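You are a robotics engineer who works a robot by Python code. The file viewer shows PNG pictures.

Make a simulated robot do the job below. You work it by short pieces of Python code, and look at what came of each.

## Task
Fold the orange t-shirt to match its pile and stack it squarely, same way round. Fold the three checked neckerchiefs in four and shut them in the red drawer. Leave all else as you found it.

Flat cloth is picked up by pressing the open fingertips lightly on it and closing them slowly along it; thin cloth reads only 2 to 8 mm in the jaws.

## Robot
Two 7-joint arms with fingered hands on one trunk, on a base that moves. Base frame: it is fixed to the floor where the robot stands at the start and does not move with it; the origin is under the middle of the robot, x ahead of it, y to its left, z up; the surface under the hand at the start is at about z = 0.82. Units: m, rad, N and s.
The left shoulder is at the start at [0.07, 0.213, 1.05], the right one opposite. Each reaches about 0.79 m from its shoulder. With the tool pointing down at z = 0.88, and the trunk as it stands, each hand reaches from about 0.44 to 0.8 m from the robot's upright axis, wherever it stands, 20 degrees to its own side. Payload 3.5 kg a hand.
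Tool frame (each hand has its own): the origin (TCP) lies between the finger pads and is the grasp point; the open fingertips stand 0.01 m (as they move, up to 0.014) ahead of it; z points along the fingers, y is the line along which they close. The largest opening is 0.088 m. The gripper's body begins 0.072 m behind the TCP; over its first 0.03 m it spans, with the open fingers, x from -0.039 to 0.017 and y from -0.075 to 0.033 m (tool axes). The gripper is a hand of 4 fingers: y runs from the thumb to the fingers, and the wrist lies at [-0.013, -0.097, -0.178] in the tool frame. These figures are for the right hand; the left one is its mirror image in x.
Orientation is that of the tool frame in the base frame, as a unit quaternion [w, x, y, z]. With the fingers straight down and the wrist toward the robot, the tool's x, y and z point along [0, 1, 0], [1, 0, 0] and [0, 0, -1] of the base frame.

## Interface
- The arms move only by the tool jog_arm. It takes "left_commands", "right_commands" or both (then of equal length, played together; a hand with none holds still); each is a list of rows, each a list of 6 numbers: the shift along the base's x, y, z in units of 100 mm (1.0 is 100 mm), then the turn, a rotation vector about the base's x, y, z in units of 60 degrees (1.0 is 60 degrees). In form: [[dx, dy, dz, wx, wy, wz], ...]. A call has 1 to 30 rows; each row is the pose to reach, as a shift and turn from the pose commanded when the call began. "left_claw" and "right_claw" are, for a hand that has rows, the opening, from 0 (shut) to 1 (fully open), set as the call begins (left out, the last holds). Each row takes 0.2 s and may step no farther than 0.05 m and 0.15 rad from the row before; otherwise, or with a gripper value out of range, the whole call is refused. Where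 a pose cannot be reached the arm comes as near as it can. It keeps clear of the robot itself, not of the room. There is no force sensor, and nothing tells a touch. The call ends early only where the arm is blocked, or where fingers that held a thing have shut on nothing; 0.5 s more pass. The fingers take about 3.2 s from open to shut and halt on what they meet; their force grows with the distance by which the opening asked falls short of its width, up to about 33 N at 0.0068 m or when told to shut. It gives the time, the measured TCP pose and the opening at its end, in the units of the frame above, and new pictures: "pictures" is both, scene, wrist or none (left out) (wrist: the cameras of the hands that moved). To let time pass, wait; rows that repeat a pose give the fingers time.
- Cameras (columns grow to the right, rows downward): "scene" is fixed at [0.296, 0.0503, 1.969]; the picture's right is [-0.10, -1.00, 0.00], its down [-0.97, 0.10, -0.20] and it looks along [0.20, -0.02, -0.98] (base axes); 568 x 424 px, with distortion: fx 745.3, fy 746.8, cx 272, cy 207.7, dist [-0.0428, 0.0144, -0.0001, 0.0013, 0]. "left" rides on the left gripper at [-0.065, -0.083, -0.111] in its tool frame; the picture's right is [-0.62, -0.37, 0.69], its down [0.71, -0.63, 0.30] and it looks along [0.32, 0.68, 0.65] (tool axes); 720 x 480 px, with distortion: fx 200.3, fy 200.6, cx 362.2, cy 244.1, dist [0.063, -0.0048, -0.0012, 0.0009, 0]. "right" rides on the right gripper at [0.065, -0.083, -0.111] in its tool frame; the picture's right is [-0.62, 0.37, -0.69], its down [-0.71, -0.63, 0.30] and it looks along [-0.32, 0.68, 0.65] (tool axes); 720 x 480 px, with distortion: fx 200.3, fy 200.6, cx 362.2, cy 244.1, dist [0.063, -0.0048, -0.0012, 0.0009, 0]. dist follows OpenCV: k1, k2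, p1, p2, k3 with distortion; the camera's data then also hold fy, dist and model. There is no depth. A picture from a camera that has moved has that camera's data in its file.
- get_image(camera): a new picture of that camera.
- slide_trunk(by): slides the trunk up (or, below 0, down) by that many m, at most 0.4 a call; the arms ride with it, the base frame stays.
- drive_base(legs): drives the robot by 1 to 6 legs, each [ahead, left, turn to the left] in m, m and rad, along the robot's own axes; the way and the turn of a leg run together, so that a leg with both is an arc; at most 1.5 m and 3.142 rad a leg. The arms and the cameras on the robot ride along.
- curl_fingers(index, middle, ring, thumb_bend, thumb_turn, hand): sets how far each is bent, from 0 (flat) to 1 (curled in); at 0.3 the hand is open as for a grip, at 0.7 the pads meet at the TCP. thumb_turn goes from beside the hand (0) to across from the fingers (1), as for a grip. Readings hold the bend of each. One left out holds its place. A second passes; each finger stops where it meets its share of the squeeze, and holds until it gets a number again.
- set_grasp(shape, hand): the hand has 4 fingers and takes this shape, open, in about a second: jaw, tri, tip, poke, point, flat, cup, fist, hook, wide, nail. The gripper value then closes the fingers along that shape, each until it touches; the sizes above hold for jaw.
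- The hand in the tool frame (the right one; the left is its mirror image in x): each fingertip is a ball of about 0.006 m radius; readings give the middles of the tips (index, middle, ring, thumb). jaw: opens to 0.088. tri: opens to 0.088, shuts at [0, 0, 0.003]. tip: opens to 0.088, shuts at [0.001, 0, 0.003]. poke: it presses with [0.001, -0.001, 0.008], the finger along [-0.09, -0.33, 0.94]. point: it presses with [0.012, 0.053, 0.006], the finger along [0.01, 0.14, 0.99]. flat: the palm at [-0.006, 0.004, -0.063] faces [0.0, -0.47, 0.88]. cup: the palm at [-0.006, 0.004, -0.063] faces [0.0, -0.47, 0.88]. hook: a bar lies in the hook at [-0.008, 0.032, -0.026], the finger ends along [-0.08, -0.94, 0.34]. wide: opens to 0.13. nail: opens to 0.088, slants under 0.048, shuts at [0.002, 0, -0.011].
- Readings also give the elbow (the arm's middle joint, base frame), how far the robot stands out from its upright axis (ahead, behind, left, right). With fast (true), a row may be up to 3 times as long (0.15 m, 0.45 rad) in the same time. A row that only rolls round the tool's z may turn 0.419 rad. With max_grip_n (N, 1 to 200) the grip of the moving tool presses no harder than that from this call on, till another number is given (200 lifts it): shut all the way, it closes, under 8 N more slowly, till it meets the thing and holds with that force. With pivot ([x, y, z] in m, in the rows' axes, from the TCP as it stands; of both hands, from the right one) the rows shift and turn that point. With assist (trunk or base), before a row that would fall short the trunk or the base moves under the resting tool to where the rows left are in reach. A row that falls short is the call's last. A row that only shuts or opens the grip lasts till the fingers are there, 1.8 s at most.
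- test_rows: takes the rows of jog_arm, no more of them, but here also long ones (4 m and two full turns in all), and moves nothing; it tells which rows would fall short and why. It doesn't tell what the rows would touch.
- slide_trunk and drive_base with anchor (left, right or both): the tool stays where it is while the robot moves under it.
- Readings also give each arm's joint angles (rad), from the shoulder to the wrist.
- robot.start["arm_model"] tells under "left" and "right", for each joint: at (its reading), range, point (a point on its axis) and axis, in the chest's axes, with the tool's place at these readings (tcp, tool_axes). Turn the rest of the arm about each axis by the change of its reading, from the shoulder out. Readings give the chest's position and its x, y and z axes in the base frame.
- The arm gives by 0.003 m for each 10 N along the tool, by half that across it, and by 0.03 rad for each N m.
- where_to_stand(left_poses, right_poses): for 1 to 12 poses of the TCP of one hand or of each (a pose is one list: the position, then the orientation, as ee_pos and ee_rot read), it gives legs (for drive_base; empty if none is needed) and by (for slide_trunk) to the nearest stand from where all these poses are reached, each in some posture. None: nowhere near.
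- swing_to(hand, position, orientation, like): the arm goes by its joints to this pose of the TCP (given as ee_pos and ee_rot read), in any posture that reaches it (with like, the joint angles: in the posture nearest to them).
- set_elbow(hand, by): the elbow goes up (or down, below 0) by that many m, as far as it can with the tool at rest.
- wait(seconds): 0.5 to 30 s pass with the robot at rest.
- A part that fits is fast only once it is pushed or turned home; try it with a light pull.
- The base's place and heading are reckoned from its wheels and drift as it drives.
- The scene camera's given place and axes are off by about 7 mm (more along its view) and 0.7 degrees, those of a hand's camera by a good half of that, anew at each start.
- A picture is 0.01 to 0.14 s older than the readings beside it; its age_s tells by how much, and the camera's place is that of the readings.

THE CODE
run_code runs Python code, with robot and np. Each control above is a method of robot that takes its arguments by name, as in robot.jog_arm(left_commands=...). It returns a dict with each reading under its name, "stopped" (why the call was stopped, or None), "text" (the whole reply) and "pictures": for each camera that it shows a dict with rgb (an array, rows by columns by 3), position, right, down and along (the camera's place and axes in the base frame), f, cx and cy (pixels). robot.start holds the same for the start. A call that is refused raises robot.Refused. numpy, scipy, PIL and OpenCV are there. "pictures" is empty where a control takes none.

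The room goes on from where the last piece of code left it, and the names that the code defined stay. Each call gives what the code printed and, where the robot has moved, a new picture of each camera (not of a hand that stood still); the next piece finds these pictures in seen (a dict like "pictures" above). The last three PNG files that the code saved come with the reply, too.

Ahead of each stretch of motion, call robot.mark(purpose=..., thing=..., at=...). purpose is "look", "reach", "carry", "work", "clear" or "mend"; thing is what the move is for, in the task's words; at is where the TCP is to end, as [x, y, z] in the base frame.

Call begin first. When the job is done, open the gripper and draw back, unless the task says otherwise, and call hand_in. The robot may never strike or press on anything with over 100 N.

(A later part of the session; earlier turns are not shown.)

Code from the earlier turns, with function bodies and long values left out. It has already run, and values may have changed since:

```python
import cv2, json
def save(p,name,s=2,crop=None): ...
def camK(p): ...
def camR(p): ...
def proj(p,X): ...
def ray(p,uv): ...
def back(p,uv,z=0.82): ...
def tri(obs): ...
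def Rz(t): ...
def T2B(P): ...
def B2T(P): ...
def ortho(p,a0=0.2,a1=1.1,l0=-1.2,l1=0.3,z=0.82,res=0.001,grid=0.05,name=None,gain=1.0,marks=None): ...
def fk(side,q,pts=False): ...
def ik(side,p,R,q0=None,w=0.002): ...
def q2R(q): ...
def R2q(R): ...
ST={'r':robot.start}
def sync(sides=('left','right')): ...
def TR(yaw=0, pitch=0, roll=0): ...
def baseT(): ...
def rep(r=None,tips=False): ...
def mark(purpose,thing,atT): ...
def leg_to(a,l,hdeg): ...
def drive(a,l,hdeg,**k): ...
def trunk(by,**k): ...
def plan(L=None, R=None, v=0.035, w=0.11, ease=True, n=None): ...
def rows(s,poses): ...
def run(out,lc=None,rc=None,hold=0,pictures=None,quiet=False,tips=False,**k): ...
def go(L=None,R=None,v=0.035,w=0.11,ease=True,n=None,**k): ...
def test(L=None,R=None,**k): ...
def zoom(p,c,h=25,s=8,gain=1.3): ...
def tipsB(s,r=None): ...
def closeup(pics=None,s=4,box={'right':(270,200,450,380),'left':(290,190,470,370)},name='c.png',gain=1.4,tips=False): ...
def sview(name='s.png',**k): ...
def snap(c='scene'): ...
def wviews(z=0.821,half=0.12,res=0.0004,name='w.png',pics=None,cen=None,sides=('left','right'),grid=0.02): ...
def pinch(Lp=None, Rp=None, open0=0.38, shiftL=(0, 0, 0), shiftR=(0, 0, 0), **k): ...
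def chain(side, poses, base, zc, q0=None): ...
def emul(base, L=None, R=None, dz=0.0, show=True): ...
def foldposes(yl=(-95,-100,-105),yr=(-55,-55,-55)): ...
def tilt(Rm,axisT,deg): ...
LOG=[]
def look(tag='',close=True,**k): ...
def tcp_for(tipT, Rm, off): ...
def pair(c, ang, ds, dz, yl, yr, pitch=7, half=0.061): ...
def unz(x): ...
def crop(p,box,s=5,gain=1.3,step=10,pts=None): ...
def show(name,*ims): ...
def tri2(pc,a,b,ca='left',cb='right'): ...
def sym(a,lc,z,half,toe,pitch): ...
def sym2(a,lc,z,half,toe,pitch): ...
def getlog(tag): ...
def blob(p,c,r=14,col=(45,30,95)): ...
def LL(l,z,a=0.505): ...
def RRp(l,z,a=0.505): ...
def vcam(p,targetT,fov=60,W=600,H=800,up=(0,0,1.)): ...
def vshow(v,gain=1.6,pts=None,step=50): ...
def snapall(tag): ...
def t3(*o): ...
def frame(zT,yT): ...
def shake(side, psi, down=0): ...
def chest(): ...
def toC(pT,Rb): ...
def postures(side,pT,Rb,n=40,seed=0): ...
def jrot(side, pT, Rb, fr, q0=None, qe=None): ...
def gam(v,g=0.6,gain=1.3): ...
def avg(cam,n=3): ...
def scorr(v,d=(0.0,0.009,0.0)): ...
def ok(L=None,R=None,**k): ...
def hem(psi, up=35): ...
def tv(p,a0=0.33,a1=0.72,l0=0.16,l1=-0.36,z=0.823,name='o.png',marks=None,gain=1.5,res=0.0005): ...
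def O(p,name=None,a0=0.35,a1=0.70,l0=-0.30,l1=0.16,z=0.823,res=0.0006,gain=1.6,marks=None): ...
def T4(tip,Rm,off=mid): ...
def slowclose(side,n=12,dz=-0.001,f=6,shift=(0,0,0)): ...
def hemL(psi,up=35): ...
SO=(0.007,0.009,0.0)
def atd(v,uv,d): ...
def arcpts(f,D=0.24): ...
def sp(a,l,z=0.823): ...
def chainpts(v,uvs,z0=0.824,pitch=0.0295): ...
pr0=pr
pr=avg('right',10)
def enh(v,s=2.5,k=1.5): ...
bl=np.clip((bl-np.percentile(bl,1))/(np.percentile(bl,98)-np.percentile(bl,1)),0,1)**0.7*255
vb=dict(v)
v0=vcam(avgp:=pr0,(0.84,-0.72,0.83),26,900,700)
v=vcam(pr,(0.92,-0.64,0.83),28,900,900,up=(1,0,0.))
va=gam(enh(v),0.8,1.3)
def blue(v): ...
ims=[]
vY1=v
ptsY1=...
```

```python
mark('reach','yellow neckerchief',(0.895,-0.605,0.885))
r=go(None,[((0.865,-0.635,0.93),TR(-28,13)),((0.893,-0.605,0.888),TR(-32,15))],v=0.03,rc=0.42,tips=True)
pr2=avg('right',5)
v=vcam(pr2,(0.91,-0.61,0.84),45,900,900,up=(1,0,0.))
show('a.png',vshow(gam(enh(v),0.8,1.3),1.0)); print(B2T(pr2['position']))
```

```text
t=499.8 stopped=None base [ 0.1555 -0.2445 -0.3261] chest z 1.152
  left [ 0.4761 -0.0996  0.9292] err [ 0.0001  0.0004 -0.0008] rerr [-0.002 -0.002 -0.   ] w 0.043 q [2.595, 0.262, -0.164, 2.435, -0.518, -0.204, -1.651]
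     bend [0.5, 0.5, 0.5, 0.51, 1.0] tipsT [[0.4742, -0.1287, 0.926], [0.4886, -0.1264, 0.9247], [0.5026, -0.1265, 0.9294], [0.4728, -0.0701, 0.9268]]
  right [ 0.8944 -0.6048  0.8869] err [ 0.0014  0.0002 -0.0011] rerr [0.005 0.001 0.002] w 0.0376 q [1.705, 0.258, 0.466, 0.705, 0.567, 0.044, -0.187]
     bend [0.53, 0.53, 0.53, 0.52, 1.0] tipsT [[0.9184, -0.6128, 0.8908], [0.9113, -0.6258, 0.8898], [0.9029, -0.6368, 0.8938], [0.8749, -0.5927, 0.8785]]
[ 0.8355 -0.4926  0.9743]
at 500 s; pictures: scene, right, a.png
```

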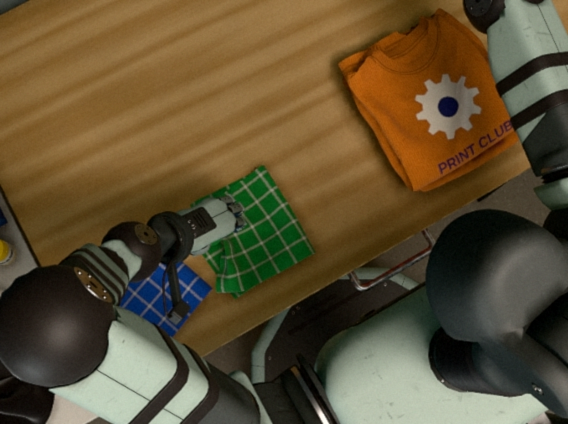

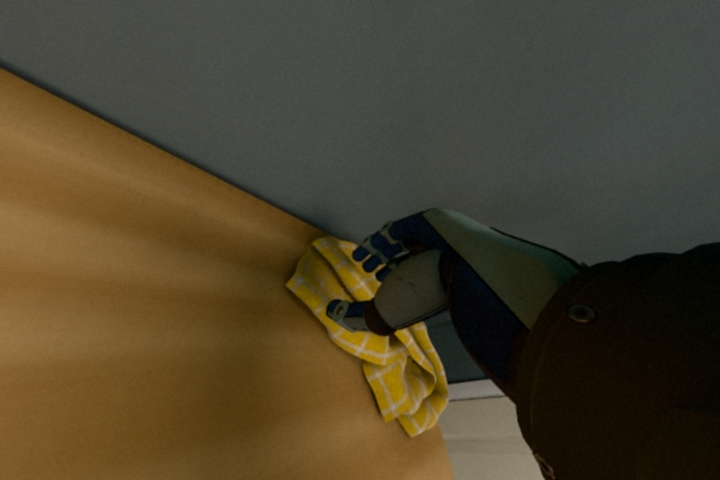

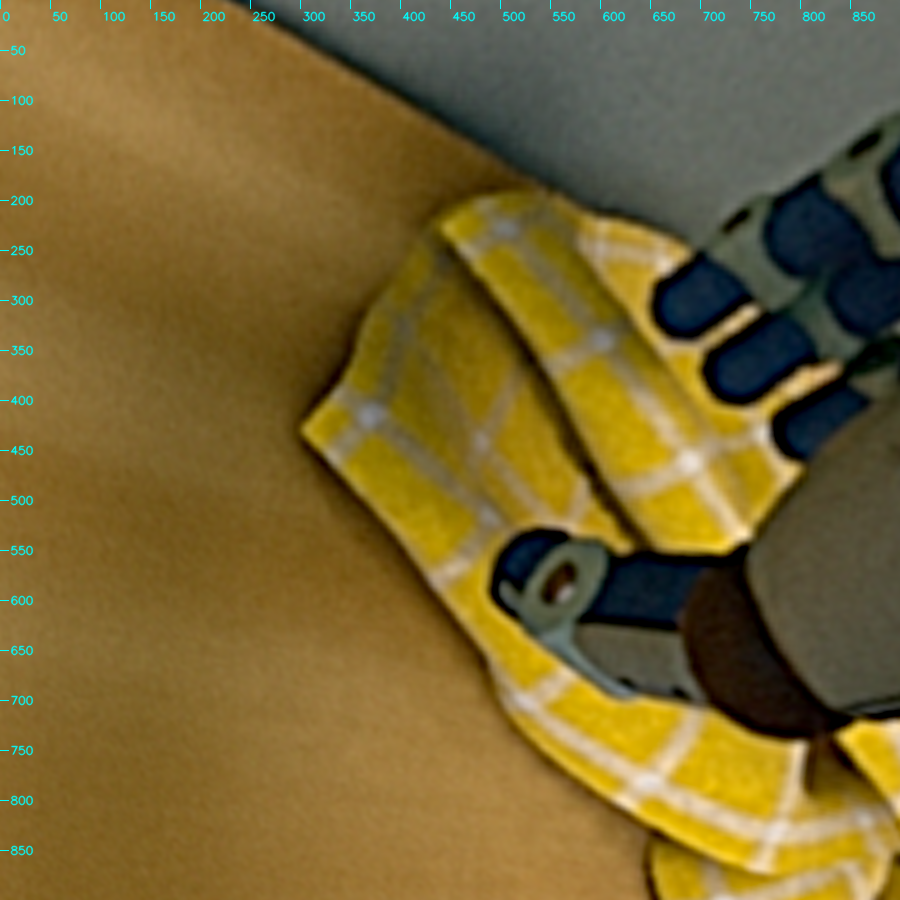

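```python
pts2={'c10_1':(372,413),'c10_2':(487,517),'c9_1':(403,322),'c9_2':(482,440),'c11_4':(648,782),'c6_1':(503,230),'c6_2':(603,340),'c6_3':(690,463)}
Y={}
for k in pts2:
    print(k,end=' '); Y[k]=t3((vY1,ptsY1[k]),(v,pts2[k]))
```

```text
c10_1 [ 0.9117 -0.5921  0.8407] [0.0002 0.0002] dist to hands [0.663 0.051]
c10_2 [ 0.8986 -0.6163  0.8432] [0.0007 0.0007] dist to hands [0.673 0.045]
c9_1 [ 0.9364 -0.6038  0.8338] [0.0002 0.0002] dist to hands [0.689 0.068]
c9_2 [ 0.9211 -0.6284  0.8291] [0.0005 0.0005] dist to hands [0.698 0.068]
c11_4 [ 0.8565 -0.6562  0.8427] [0.0005 0.0005] dist to hands [0.68  0.078]
c6_1 [ 0.9585 -0.6194  0.8461] [0.0011 0.0011] dist to hands [0.714 0.077]
c6_2 [ 0.937  -0.6378  0.8539] [0.0007 0.0007] dist to hands [0.713 0.063]
c6_3 [ 0.9149 -0.6561  0.8588] [0.001 0.001] dist to hands [0.712 0.062]
at 500 s; pictures: none, as the robot has not moved
```

```python
for p in (6,8,10,12):
    if ok(None,[((0.903,-0.60,0.86),TR(-28,p)),((0.9045,-0.5995,0.833),TR(-28,p))]): break
print('pitch',p)
mark('reach','yellow neckerchief',(0.9045,-0.5995,0.837))
r=go(None,[((0.903,-0.60,0.862),TR(-28,p)),((0.9045,-0.5995,0.837),TR(-28,p))],v=0.018,tips=True)
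r=slowclose('right',n=9,dz=-0.004,f=12)
mark('carry','yellow neckerchief',(0.88,-0.58,0.90))
r=go(None,[((0.898,-0.594,0.865),TR(-28,p)),((0.88,-0.58,0.90),TR(-26,p+2))],v=0.02,tips=True)
pr=avg('right',4)
v=vcam(pr,(0.89,-0.60,0.87),50,900,900)
show('a.png',vshow(gam(enh(v),0.8,1.3),1.0))
```

```text
right hand would fall short: row 2, 3 (row 2: the arm is stretched; short by 0.007 m and 0.035 rad; the last pose is in reach with the trunk moved by -0.05 m; with assist the robot looks for a place from which the rows are in reach)
right hand would fall short: row 2, 3 (row 2: the arm is stretched; short by 0.005 m and 0.017 rad; the last pose is in reach with the trunk moved by -0.05 m; with assist the robot looks for a place from which the rows are in reach)
right hand would fall short: row 3 (row 3: the arm is stretched; short by 0.007 m and 0.0 rad; the last pose is in reach with the trunk moved by -0.05 m; with assist the robot looks for a place from which the rows are in reach)
pitch 12
t=501.2 stopped=None base [ 0.1555 -0.2445 -0.3261] chest z 1.1516
  left [ 0.4756 -0.0999  0.9291] err [-0.0004  0.0001 -0.0009] rerr [-0.002 -0.002 -0.   ] w 0.043 q [2.594, 0.251, -0.168, 2.433, -0.529, -0.204, -1.648]
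     bend [0.5, 0.5, 0.5, 0.51, 1.0] tipsT [[0.4737, -0.1289, 0.9259], [0.488, -0.1266, 0.9246], [0.502, -0.1267, 0.9293], [0.4723, -0.0703, 0.9267]]
  right [ 0.9063 -0.5985  0.8383] err [0.0018 0.001  0.0013] rerr [ 0.009 -0.003 -0.004] w 0.0372 q [1.398, 0.127, 0.033, 0.201, 0.288, -0.358, 0.136]
     bend [0.53, 0.53, 0.53, 0.52, 1.0] tipsT [[0.9308, -0.6051, 0.841], [0.9245, -0.6185, 0.8399], [0.917, -0.6302, 0.8439], [0.8847, -0.5882, 0.8316]]
t=504.9 stopped=None base [ 0.1555 -0.2445 -0.3261] chest z 1.1524
  left [ 0.4755 -0.0997  0.9293] err [-0.0005  0.0003 -0.0007] rerr [-0.003 -0.004 -0.   ] w 0.043 q [2.588, 0.253, -0.168, 2.431, -0.529, -0.202, -1.649]
     bend [0.5, 0.5, 0.5, 0.51, 1.0] tipsT [[0.4737, -0.1288, 0.9261], [0.488, -0.1265, 0.9248], [0.502, -0.1266, 0.9296], [0.4722, -0.0702, 0.9269]]
  right [ 0.9067 -0.5996  0.8359] err [ 0.0022 -0.0001  0.0029] rerr [ 0.005 -0.009 -0.004] w 0.0 q [1.403, 0.117, -0.206, 0.241, 0.157, -0.37, 0.389]
     bend [0.71, 0.71, 0.72, 0.7, 1.0] tipsT [[0.9108, -0.5909, 0.8329], [0.9061, -0.6085, 0.8321], [0.8953, -0.6187, 0.8345], [0.9039, -0.5976, 0.8308]]
t=506.5 stopped=None base [ 0.1555 -0.2445 -0.3261] chest z 1.1526
  left [ 0.4763 -0.1     0.9294] err [ 0.0003  0.     -0.0006] rerr [-0.002 -0.002 -0.   ] w 0.043 q [2.592, 0.251, -0.168, 2.433, -0.529, -0.202, -1.649]
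     bend [0.5, 0.5, 0.5, 0.51, 1.0] tipsT [[0.4744, -0.129, 0.9262], [0.4888, -0.1267, 0.9249], [0.5027, -0.1268, 0.9296], [0.473, -0.0704, 0.927]]
  right [ 0.8799 -0.5797  0.8994] err [-0.0001  0.0003 -0.0006] rerr [ 0.006  0.001 -0.001] w 0.0 q [1.881, 0.052, -0.143, 1.016, 0.194, -0.03, 0.323]
     bend [0.71, 0.71, 0.72, 0.7, 1.0] tipsT [[0.8837, -0.5709, 0.8963], [0.8798, -0.5886, 0.8958], [0.8694, -0.5992, 0.898], [0.8772, -0.5779, 0.8942]]
at 507 s; pictures: scene, right, a.png
```

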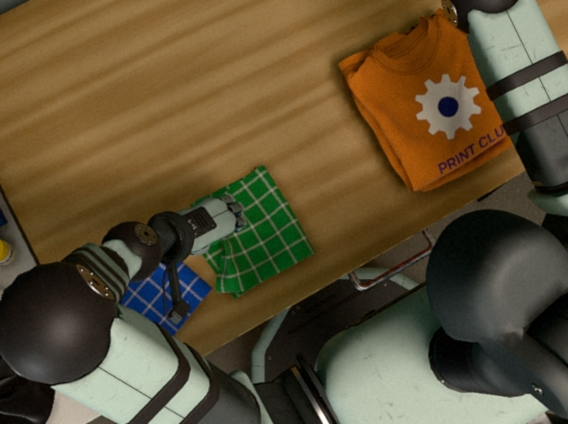

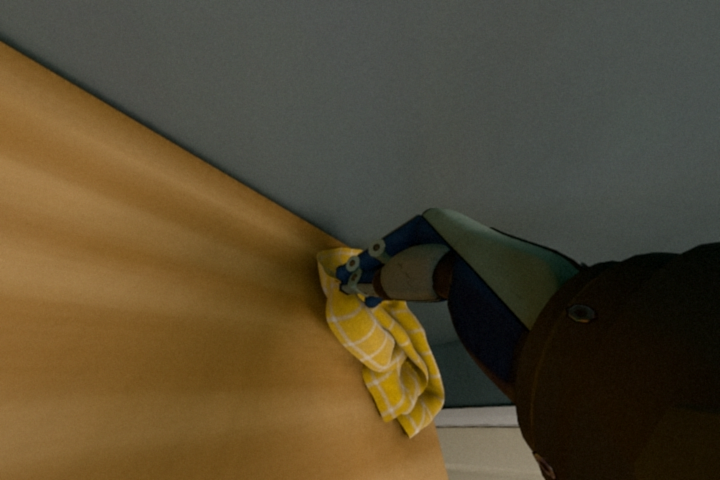

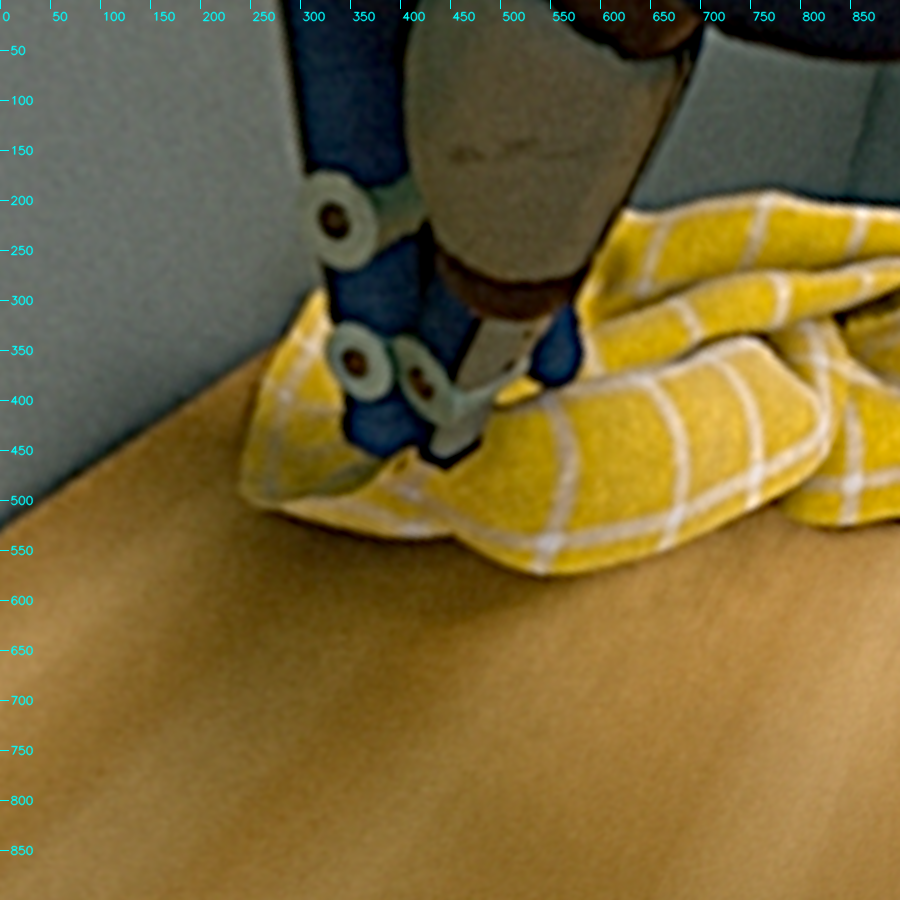

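```python
im1=O(gam(pr2,0.8,1.3),None,0.78,1.02,-0.78,-0.52,z=0.838,res=0.0004,gain=1.0)
im2=O(gam(pr,0.8,1.3),None,0.78,1.02,-0.78,-0.52,z=0.838,res=0.0004,gain=1.0)
show('a.png',im1,im2)
```

```text
at 507 s; pictures: a.png
```

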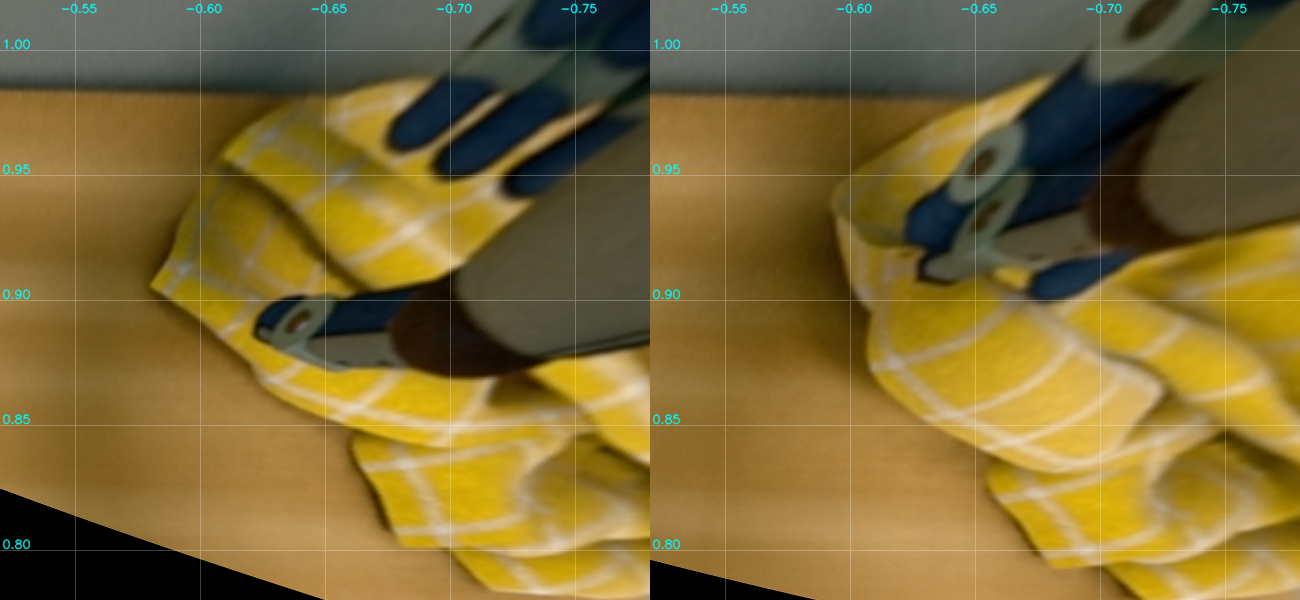

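```python
def desc(r):
    for s in ('left','right'):
        Rm=q2R(r[s+'_ee_rot']); print('   ',s,B2T(r[s+'_ee_pos']),'z',np.round(B2T(Rm[:,2]),2),'y',np.round(B2T(Rm[:,1]),2),'q',r[s+'_joint angles'],'chest',r['chest position'][2])
for i in (30,31,32,33,34,35,36,37,40):
    print(i,LOG[i][0]); desc(LOG[i][2])
```

```text
30 blue hang3
    left [ 0.4149 -0.0625  1.0131] z [ 0.49 -0.85 -0.17] y [0.87 0.5  0.  ] q [0.585, 0.724, 1.342, 2.435, -1.36, 0.564, -1.635] chest 1.222
    right [ 0.4994 -0.1683  1.2399] z [ 0.31 -0.15 -0.94] y [ 0.85 -0.39  0.34] q [2.815, -0.038, 0.993, 1.929, 1.272, -0.195, 0.532] chest 1.222
31 blue hang4
    left [ 0.4297 -0.1199  1.0118] z [ 0.47 -0.87 -0.17] y [ 0.88  0.48 -0.  ] q [0.511, 0.529, 1.511, 2.302, -1.248, 0.648, -1.676] chest 1.2219
    right [ 0.499  -0.1684  1.2403] z [ 0.33  0.09 -0.94] y [0.91 0.25 0.34] q [2.698, 0.532, 1.089, 2.168, 0.942, 0.117, -0.164] chest 1.2219
32 blue L grip
    left [ 0.4541 -0.1783  1.0134] z [ 0.28 -0.95 -0.17] y [0.96 0.28 0.  ] q [0.764, 0.536, 1.485, 2.14, -0.808, 0.702, -1.183] chest 1.2219
    right [ 0.4991 -0.1682  1.2398] z [ 0.33  0.09 -0.94] y [0.91 0.25 0.34] q [2.698, 0.531, 1.091, 2.168, 0.942, 0.117, -0.162] chest 1.2219
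33 blue spread
    left [ 0.5197 -0.0181  1.1507] z [ 0.39 -0.54 -0.74] y [ 0.79 -0.21  0.57] q [1.614, 1.119, 1.627, 2.316, 0.396, 0.536, -0.963] chest 1.2239
    right [ 0.5187 -0.2331  1.1499] z [ 0.4   0.37 -0.84] y [0.84 0.23 0.5 ] q [2.36, 1.103, 0.904, 2.337, 0.424, 0.463, -0.773] chest 1.2239
34 blue hang5
    left [ 0.5195 -0.0686  1.2507] z [ 0.4  -0.38 -0.84] y [ 0.84 -0.23  0.5 ] q [2.093, 0.712, 1.7, 2.159, 1.093, 0.433, -0.342] chest 1.2228
    right [ 0.4643 -0.1988  1.0248] z [ 0.46  0.87 -0.18] y [ 0.88 -0.47  0.  ] q [1.293, 0.958, 0.756, 2.361, -1.225, 0.576, -0.997] chest 1.2228
35 blue hang6
    left [ 0.5302 -0.0737  1.2505] z [-0.17 -0.3  -0.94] y [-0.24 -0.91  0.34] q [2.121, 0.326, 1.236, 0.977, 0.737, -1.408, -1.923] chest 1.2216
    right [ 0.4639 -0.1986  1.0253] z [ 0.46  0.87 -0.18] y [ 0.88 -0.47  0.  ] q [1.295, 0.96, 0.757, 2.37, -1.227, 0.579, -1.004] chest 1.2216
36 blue tail
    left [0.5798 0.072  1.0206] z [-0.03 -0.27 -0.96] y [ 0.2  -0.95  0.26] q [1.738, 0.766, 1.243, 1.258, 0.66, -0.841, -2.028] chest 1.2211
    right [ 0.4637 -0.1983  1.0252] z [ 0.46  0.87 -0.18] y [ 0.88 -0.47  0.  ] q [1.297, 0.962, 0.757, 2.37, -1.225, 0.581, -1.004] chest 1.2211
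37 blue half laid
    left [0.3947 0.0582 0.9585] z [-0.03 -0.2  -0.98] y [-0.81 -0.56  0.14] q [2.18, 0.428, 0.265, 1.81, -0.068, -1.028, -2.573] chest 1.2215
    right [ 0.3942 -0.209   0.958 ] z [-0.14  0.84 -0.53] y [0.98 0.17 0.01] q [1.792, 1.199, 0.508, 2.257, -0.305, 0.026, -0.826] chest 1.2215
40 green half laid
    left [ 0.5848 -0.0348  0.9521] z [ 0.03 -0.84 -0.54] y [1.   0.04 0.  ] q [2.608, 1.161, -0.187, 2.206, -0.354, -0.073, -0.534] chest 1.1524
    right [ 0.5998 -0.2808  0.9361] z [ 0.03 -0.01 -1.  ] y [ 0.91 -0.41  0.03] q [2.236, -0.113, 0.981, 2.023, 1.241, 0.098, 0.866] chest 1.1524
at 507 s; pictures: none, as the robot has not moved
```

```python
pL=(0.57,-0.07,1.02); RL=hemL(-50,40)
for e,q in postures('left',pL,RL)[::5]: print(np.round(e,3),np.round(q,2))
Rs=jrot('left',pL,RL,[0.15,0.45,0.75])
for Rm in Rs: print('z',np.round(B2T(Rm[:,2]),2),'y',np.round(B2T(Rm[:,1]),2))
L=[((0.49,-0.10,0.98),Rs[0]),((0.53,-0.09,1.02),Rs[1]),((0.555,-0.08,1.025),Rs[2]),(pL,RL)]
R=[((0.85,-0.54,0.98),TR(-22,14)),((0.80,-0.46,1.12),TR(-14,16)),((0.75,-0.36,1.22),TR(-6,18)),((0.70,-0.25,1.26),TR(0,20))]
print(ok(L,R))
out=plan(L,R,v=0.035); print(len(out['left']))
e,m,Q=chain('left',[(B2T(p),Rm) for p,Rm in out['left']],baseT(),1.152); print(e,m); print(np.round(Q[::4],2))
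```

```text
[0.228 0.02  0.86 ] [-0.06  0.1  -2.46  2.26  1.44 -0.12  0.72]
[0.225 0.257 1.075] [ 2.8   1.79 -0.34  2.31 -0.3  -0.25  0.96]
[0.251 0.262 1.104] [ 0.25  1.47  2.1   2.31 -0.49 -0.24  0.99]
[0.261 0.262 1.113] [ 0.77  1.48  1.54  2.3  -0.55 -0.23  1.  ]
[0.273 0.261 1.123] [ 1.34  1.46  0.92  2.3  -0.63 -0.23  1.01]
left qe [ 1.92  1.24  0.16  2.29 -0.95 -0.2   1.05]
z [-0.26 -0.27 -0.93] y [ 0.46 -0.88  0.13]
z [-0.45 -0.81 -0.36] y [ 0.89 -0.44 -0.11]
z [-0.04 -0.93  0.36] y [ 0.74 -0.27 -0.62]
left hand would fall short: row 26, 27, 28, 29, 30 (row 26: joint 4 at its end (1 is at the shoulder); short by 0.001 m and 2.129 rad; another posture of the arm reaches the last pose; with assist the robot looks for a place from which the rows are in reach)
False
38
6.150565433272248e-06 0.09136099195531866
[[ 2.59  0.26 -0.18  2.42 -0.53 -0.22 -1.64]
 [ 2.63  0.33 -0.21  2.37 -0.56 -0.34 -1.44]
 [ 2.65  0.48 -0.23  2.27 -0.62 -0.49 -1.05]
 [ 2.6   0.66 -0.21  2.16 -0.66 -0.6  -0.65]
 [ 2.54  0.83 -0.18  2.11 -0.67 -0.61 -0.28]
 [ 2.44  0.99 -0.11  2.08 -0.69 -0.6   0.05]
 [ 2.35  1.13 -0.06  2.11 -0.71 -0.53  0.36]
 [ 2.23  1.24  0.01  2.17 -0.74 -0.43  0.65]
 [ 2.02  1.29  0.13  2.24 -0.84 -0.3   0.92]
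 [ 1.93  1.29  0.18  2.29 -0.9  -0.21  1.05]]
at 507 s; pictures: scene
```

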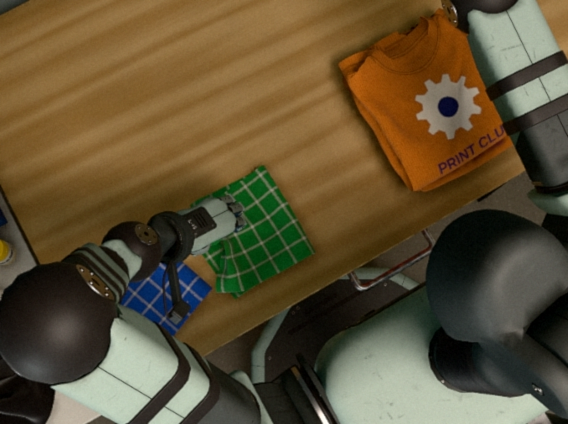

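```python
Rs=jrot('left',pL,RL,[0.08,0.25,0.45,0.62])
L=[((0.485,-0.10,0.965),Rs[0]),((0.505,-0.095,1.0),Rs[1]),((0.53,-0.085,1.02),Rs[2]),((0.55,-0.075,1.025),Rs[3])]
print(ok(L,R))
mark('carry','yellow neckerchief',(0.70,-0.25,1.26))
r=go(L,R,v=0.035,lc=0.38)
robot.wait(seconds=1.0)
pl=avg('left',3); pr=avg('right',3); psn=avg('scene',3); LOG.append(('yellow hang',dict(left=pl,right=pr,scene=psn),ST['r']))
vl=vcam(pl,(0.70,-0.25,1.05),95,700,1000)
vs=vcam(scorr(psn,SO),(0.70,-0.25,1.05),24,700,1000)
show('a.png',vshow(gam(vl,0.8,1.3),1.0),vshow(gam(vs,0.8,1.3),1.0))
```

```text
left qe [ 1.92  1.24  0.16  2.29 -0.95 -0.2   1.05]
True
t=513.1 stopped=None base [ 0.1555 -0.2445 -0.3261] chest z 1.1516
  left [ 0.5497 -0.0742  1.0243] err [-0.0003  0.0008 -0.0007] rerr [ 0.003 -0.002 -0.001] w 0.0336 q [2.431, 1.054, -0.106, 2.086, -0.688, -0.569, 0.22]
  right [ 0.7001 -0.2498  1.2587] err [ 0.0001  0.0002 -0.0013] rerr [ 0.006  0.007 -0.004] w 0.0 q [2.955, -0.119, 0.639, 1.587, 0.583, -0.377, 0.147]
at 514 s; pictures: scene, right, left, a.png
```

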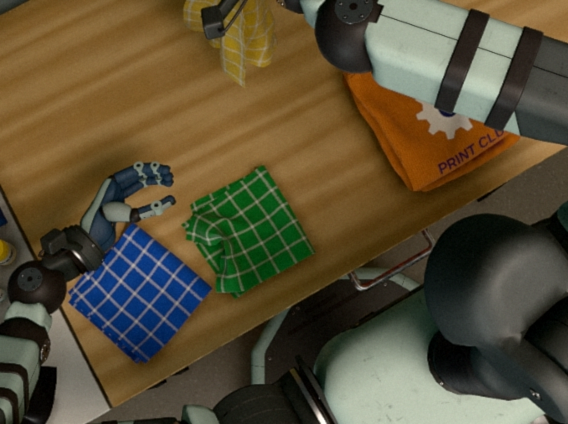

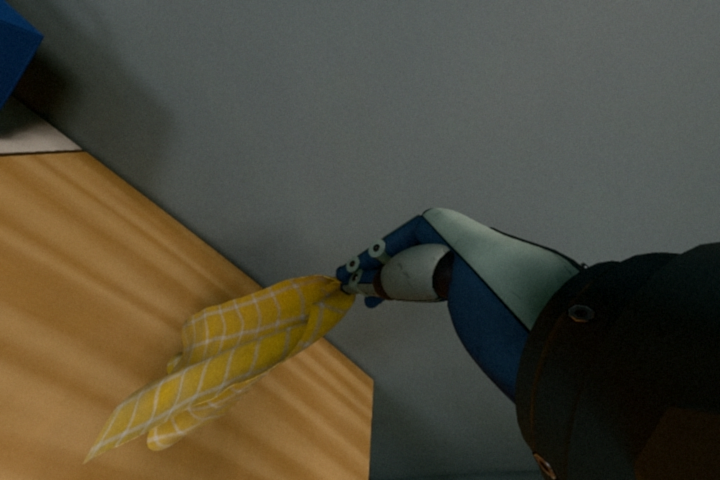

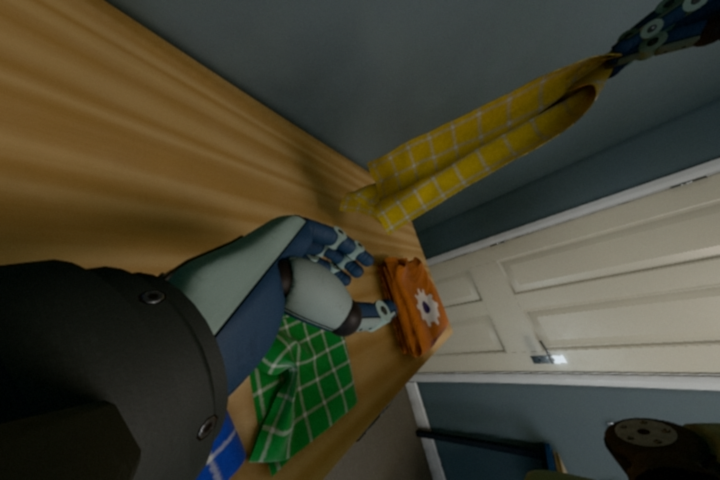

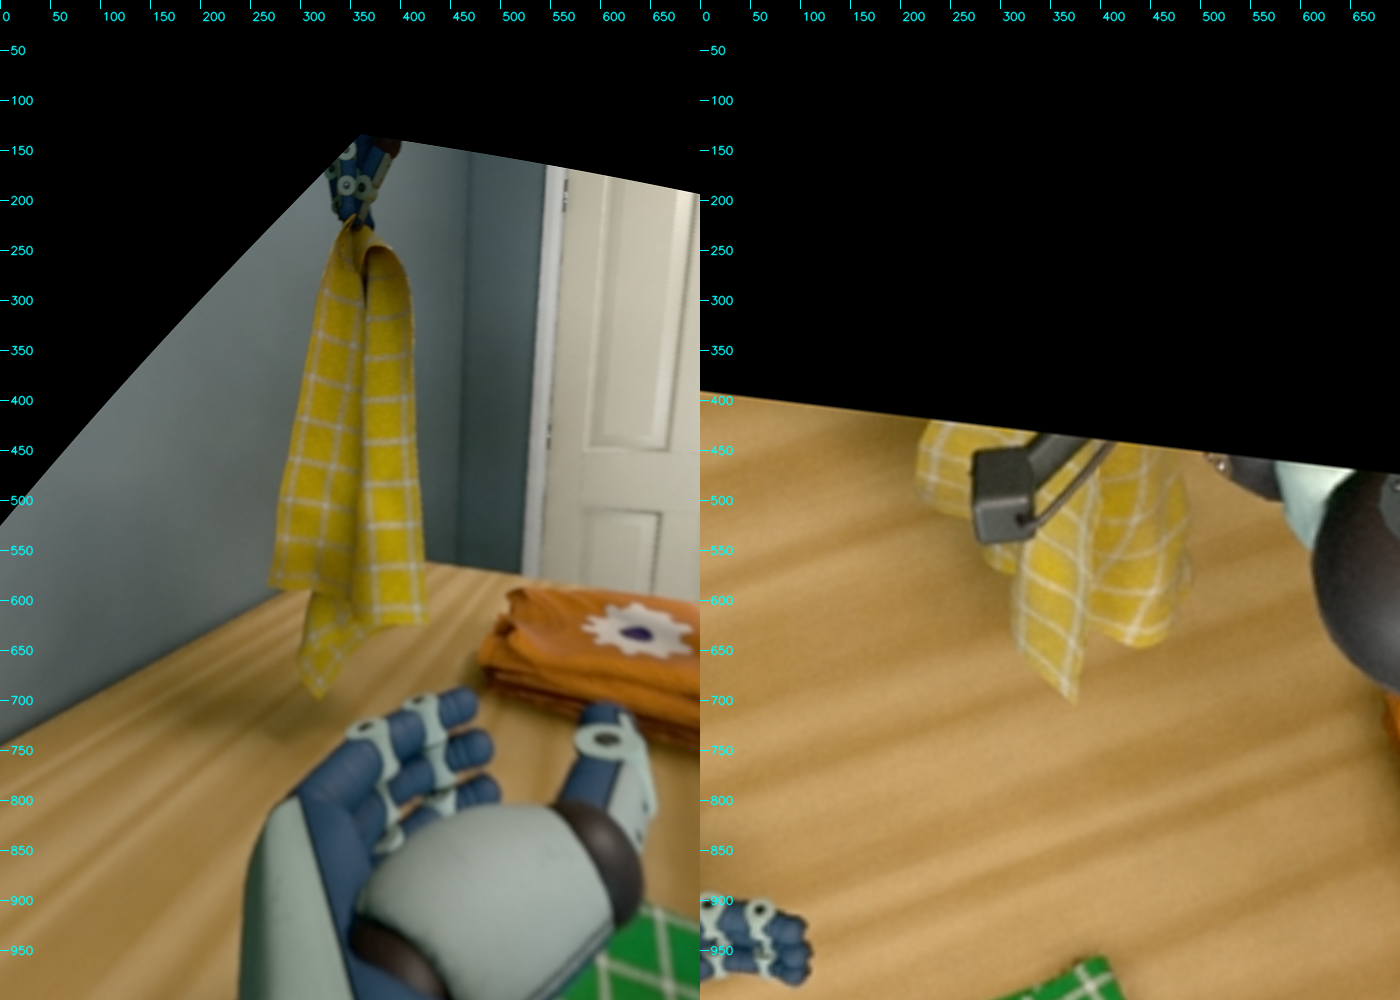

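```python
pl=avg('left',6); pr=avg('right',6)
vl=vcam(pl,(0.70,-0.24,0.99),36,800,900); vr=vcam(pr,(0.70,-0.24,1.02),42,900,900,up=(1,0,0.))
show('a.png',vshow(gam(enh(vl),0.8,1.3),1.0),vshow(gam(enh(vr),0.8,1.3),1.0))
vl2=vcam(pl,(0.70,-0.25,1.22),22,800,800); vr2=vcam(pr,(0.70,-0.25,1.22),45,800,800)
show('b.png',vshow(gam(enh(vl2),0.7,1.8),1.0),vshow(gam(enh(vr2),0.8,1.4),1.0))
print(B2T(pl['position']),B2T(pr['position']))
```

```text
[0.5362 0.0518 1.1105] [ 0.5838 -0.1849  1.337 ]
at 514 s; pictures: a.png, b.png
```

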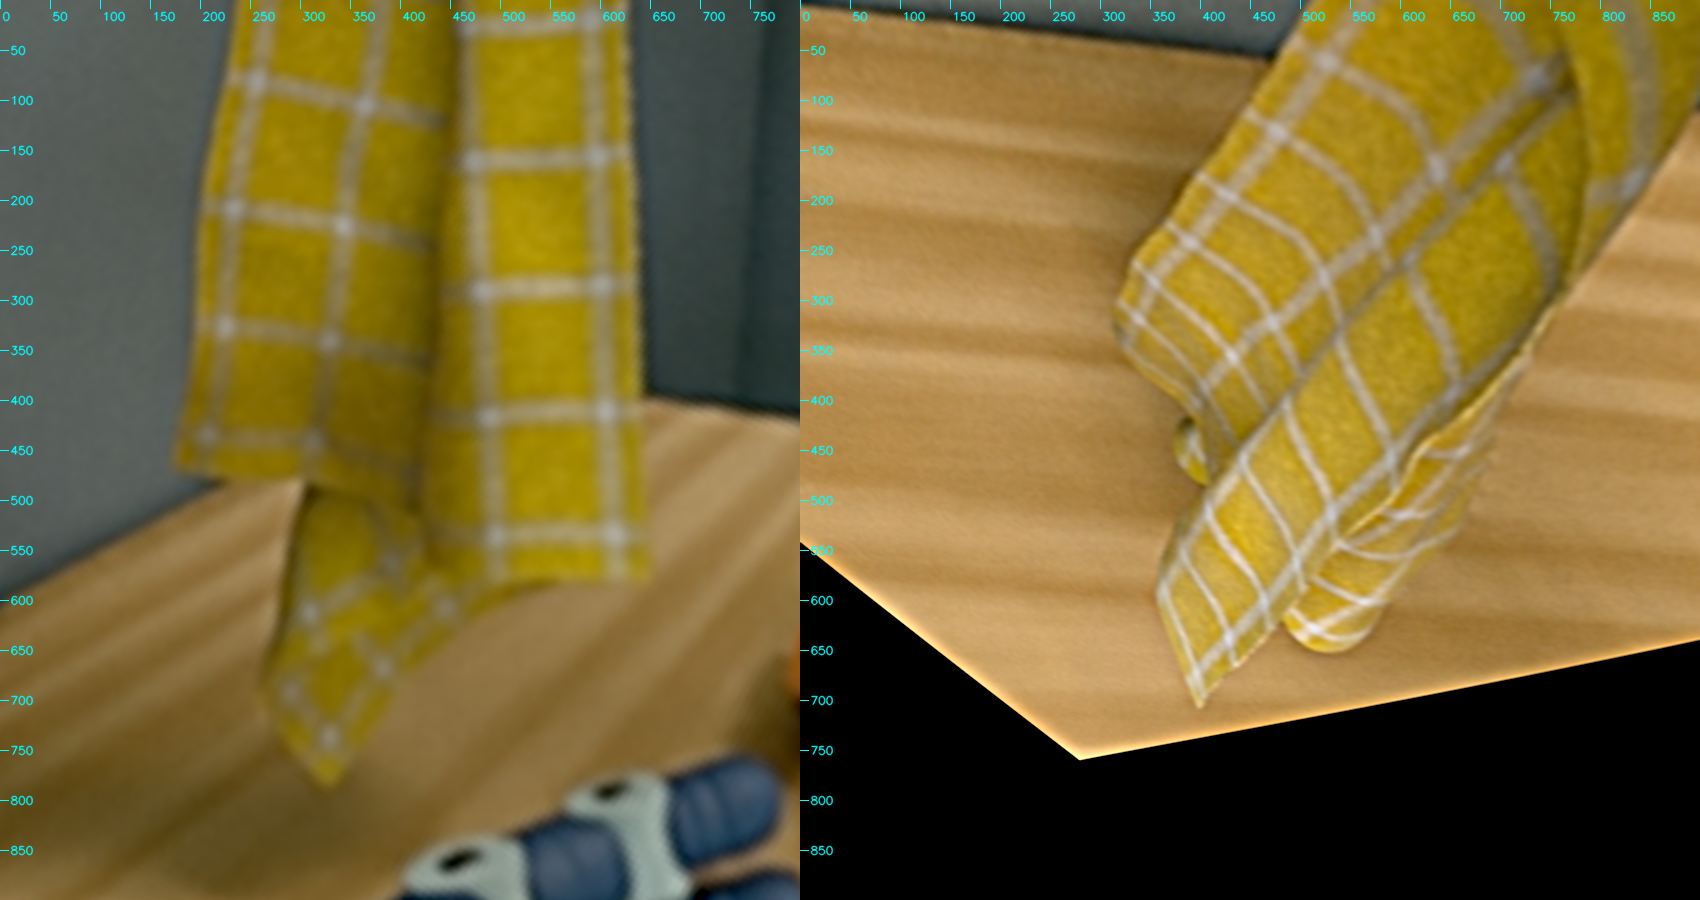

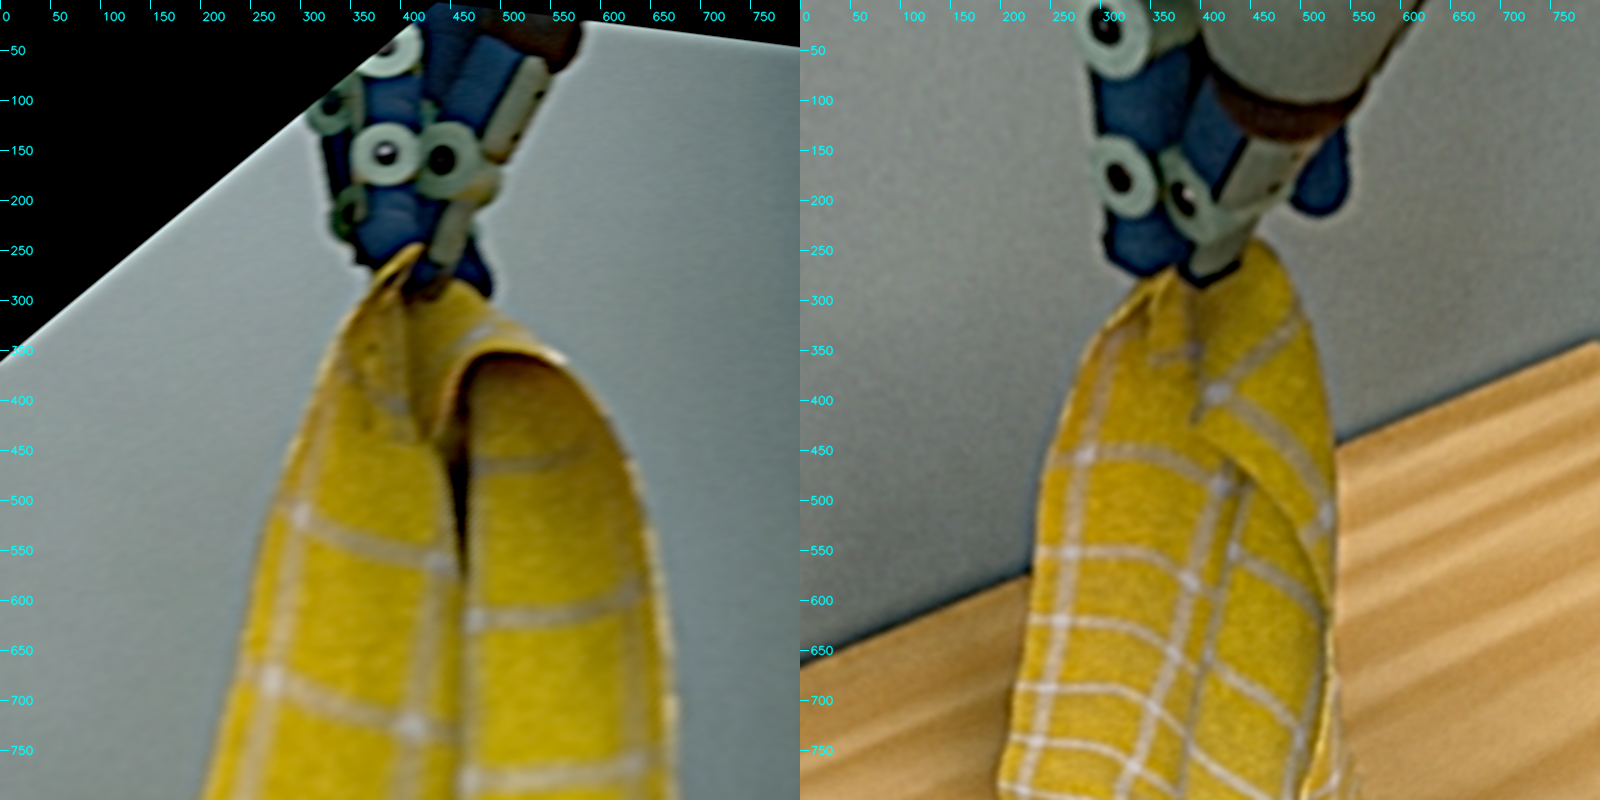

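```python
def best(vA,uvA,vB,cands):
    o=[]
    for c in cands:
        X,e=tri([(vA,uvA),(vB,c)]); o.append((float(e[0]),c,np.round(B2T(X),4).tolist()))
    o.sort(); print(uvA,o[:2])
c1=[(525,62),(478,130),(427,195),(391,243),(353,280),(337,318),(333,345)]
c2=[(740,78),(637,170),(577,242),(525,275),(472,325),(433,357),(402,388)]
for uv in [(257,82),(233,208),(224,327),(207,436)]: best(vl,uv,vr,c1)
for uv in [(366,106),(342,225),(329,342),(315,441)]: best(vl,uv,vr,c2)
c3=[(400,680),(430,640),(467,605),(497,565),(530,520),(595,475)]
for uv in [(615,535),(607,412),(601,285),(596,157)]: best(vl,uv,vr,c3)
best(vl,(648,578),vr,[(400,708)])
vr3=vcam(pr,(0.72,-0.21,0.99),16,900,900,up=(1,0,0.))
show('a.png',vshow(gam(enh(vr3,4),0.8,1.3),1.0),vshow(blue(vr3),1.0))
```

```text
(257, 82) [(0.0011, (353, 280), [0.7178, -0.2056, 1.0839]), (0.0021, (337, 318), [0.7106, -0.2005, 1.0835])]
(233, 208) [(0.0003, (337, 318), [0.7225, -0.2033, 1.0557]), (0.0032, (333, 345), [0.7174, -0.2011, 1.0555])]
(224, 327) [(0.0, (333, 345), [0.7276, -0.2044, 1.0271]), (0.0033, (337, 318), [0.7331, -0.2068, 1.027])]
(207, 436) [(0.0022, (333, 345), [0.739, -0.2072, 0.9979]), (0.0058, (337, 318), [0.7452, -0.2098, 0.9974])]
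(366, 106) [(0.0009, (433, 357), [0.702, -0.2261, 1.0776]), (0.0011, (402, 388), [0.6949, -0.2177, 1.0781])]
(342, 225) [(0.0002, (402, 388), [0.7054, -0.2218, 1.0505]), (0.0024, (433, 357), [0.7137, -0.2312, 1.0489])]
(329, 342) [(0.0028, (402, 388), [0.7156, -0.2266, 1.0206]), (0.0053, (433, 357), [0.7251, -0.2372, 1.0177])]
(315, 441) [(0.0048, (402, 388), [0.7256, -0.231, 0.9924]), (0.0077, (433, 357), [0.7363, -0.2427, 0.988])]
(615, 535) [(0.0005, (400, 680), [0.6383, -0.2313, 0.9827]), (0.0052, (430, 640), [0.6471, -0.2423, 0.9778])]
(607, 412) [(0.0014, (430, 640), [0.6446, -0.2363, 1.0105]), (0.0027, (400, 680), [0.6365, -0.2262, 1.014])]
(601, 285) [(0.001, (467, 605), [0.6492, -0.2415, 1.0388]), (0.0019, (430, 640), [0.6419, -0.2305, 1.0413])]
(596, 157) [(0.0011, (497, 565), [0.6528, -0.2436, 1.0673]), (0.0023, (467, 605), [0.6458, -0.235, 1.0682])]
(648, 578) [(0.0011, (400, 708), [0.6307, -0.2328, 0.9729])]
at 514 s; pictures: a.png
```

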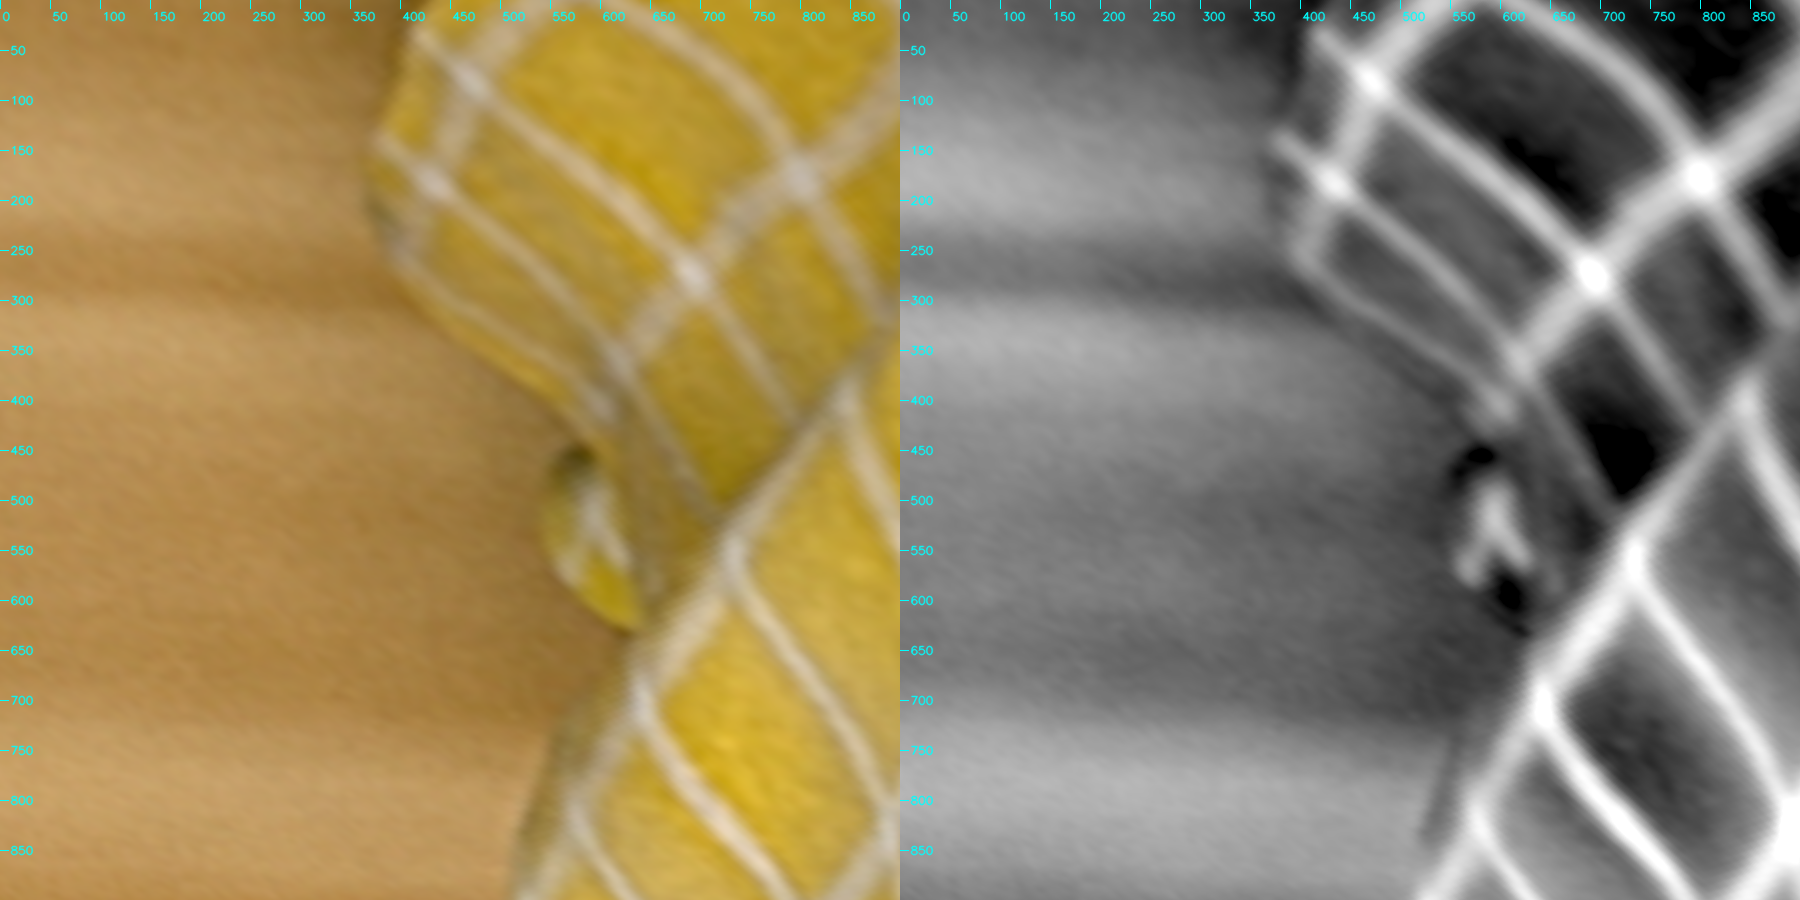

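```python
A=t3((vl,(207,436)),(vr3,(400,260))); B=t3((vl,(315,441)),(vr3,(598,405)))
A2=t3((vl,(224,327)),(vr3,(432,183))); B2=t3((vl,(329,342)),(vr3,(620,357)))
u=(B-A); u[2]=0; u/=np.linalg.norm(u); print('u',u,'normal heading',np.degrees(np.arctan2(u[0],-u[1])))
psi=-45; h=np.array([np.cos(np.radians(psi)),np.sin(np.radians(psi)),0])
G=A+0.007*u+[0,0,0.008]; print('G',G)
pre=G-0.05*h-[0,0,0.019]
RL=hemL(psi,40)
Rs=jrot('left',pre,RL,[0.5])
L=[((0.63,-0.115,1.01),Rs[0]),(pre,RL)]
print(pre,ok(L+[(G-[0,0,0.019],RL),(G,RL)]))
mark('reach','yellow neckerchief',pre)
r=go(L,v=0.03,lc=0.38,tips=True)
pl2=avg('left',4); pr=avg('right',4)
vl2=vcam(pl2,A,40,800,900); vr4=vcam(pr,(0.71,-0.20,0.99),22,900,900,up=(1,0,0.))
tp=B2T(tipsB('left'))
show('a.png',vshow(gam(enh(vl2),0.8,1.3),1.0,np.vstack([tp,A,B])),vshow(gam(enh(vr4,4),0.8,1.3),1.0,np.vstack([tp,A,B])))
```

```text
[ 0.7375 -0.2047  0.999 ] [0.0026 0.0026] dist to hands [0.23  0.266]
[ 0.7218 -0.2283  0.9933] [0.0031 0.0031] dist to hands [0.233 0.267]
[ 0.7332 -0.2068  1.027 ] [0.0032 0.0032] dist to hands [0.226 0.238]
[ 0.7164 -0.2274  1.0204] [0.003 0.003] dist to hands [0.226 0.24 ]
u [-0.5533 -0.833   0.    ] normal heading -33.592666277552
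G [ 0.7336 -0.2105  1.007 ]
left qe [ 1.36  0.8   0.95  1.87 -0.84  0.17  1.2 ]
[ 0.6983 -0.1752  0.988 ] True
t=517.9 stopped=None base [ 0.1555 -0.2445 -0.3261] chest z 1.1516
  left [ 0.6979 -0.1745  0.9866] err [-0.0004  0.0007 -0.0014] rerr [-0.    -0.002 -0.004] w 0.0336 q [1.477, 0.726, 0.735, 1.864, -0.99, 0.215, 1.25]
     bend [0.55, 0.55, 0.54, 0.54, 1.0] tipsT [[0.7133, -0.1831, 0.97], [0.7032, -0.193, 0.9714], [0.6923, -0.2017, 0.9695], [0.6886, -0.1659, 1.0055]]
  right [ 0.7002 -0.25    1.2592] err [ 0.0002 -0.     -0.0008] rerr [ 0.006  0.007 -0.004] w 0.0 q [2.957, -0.12, 0.641, 1.587, 0.585, -0.379, 0.147]
     bend [0.71, 0.7, 0.72, 0.7, 1.0] tipsT [[0.6994, -0.241, 1.2564], [0.7041, -0.2587, 1.2567], [0.6993, -0.2722, 1.2577], [0.6977, -0.2512, 1.2558]]
at 518 s; pictures: scene, left, a.png
```

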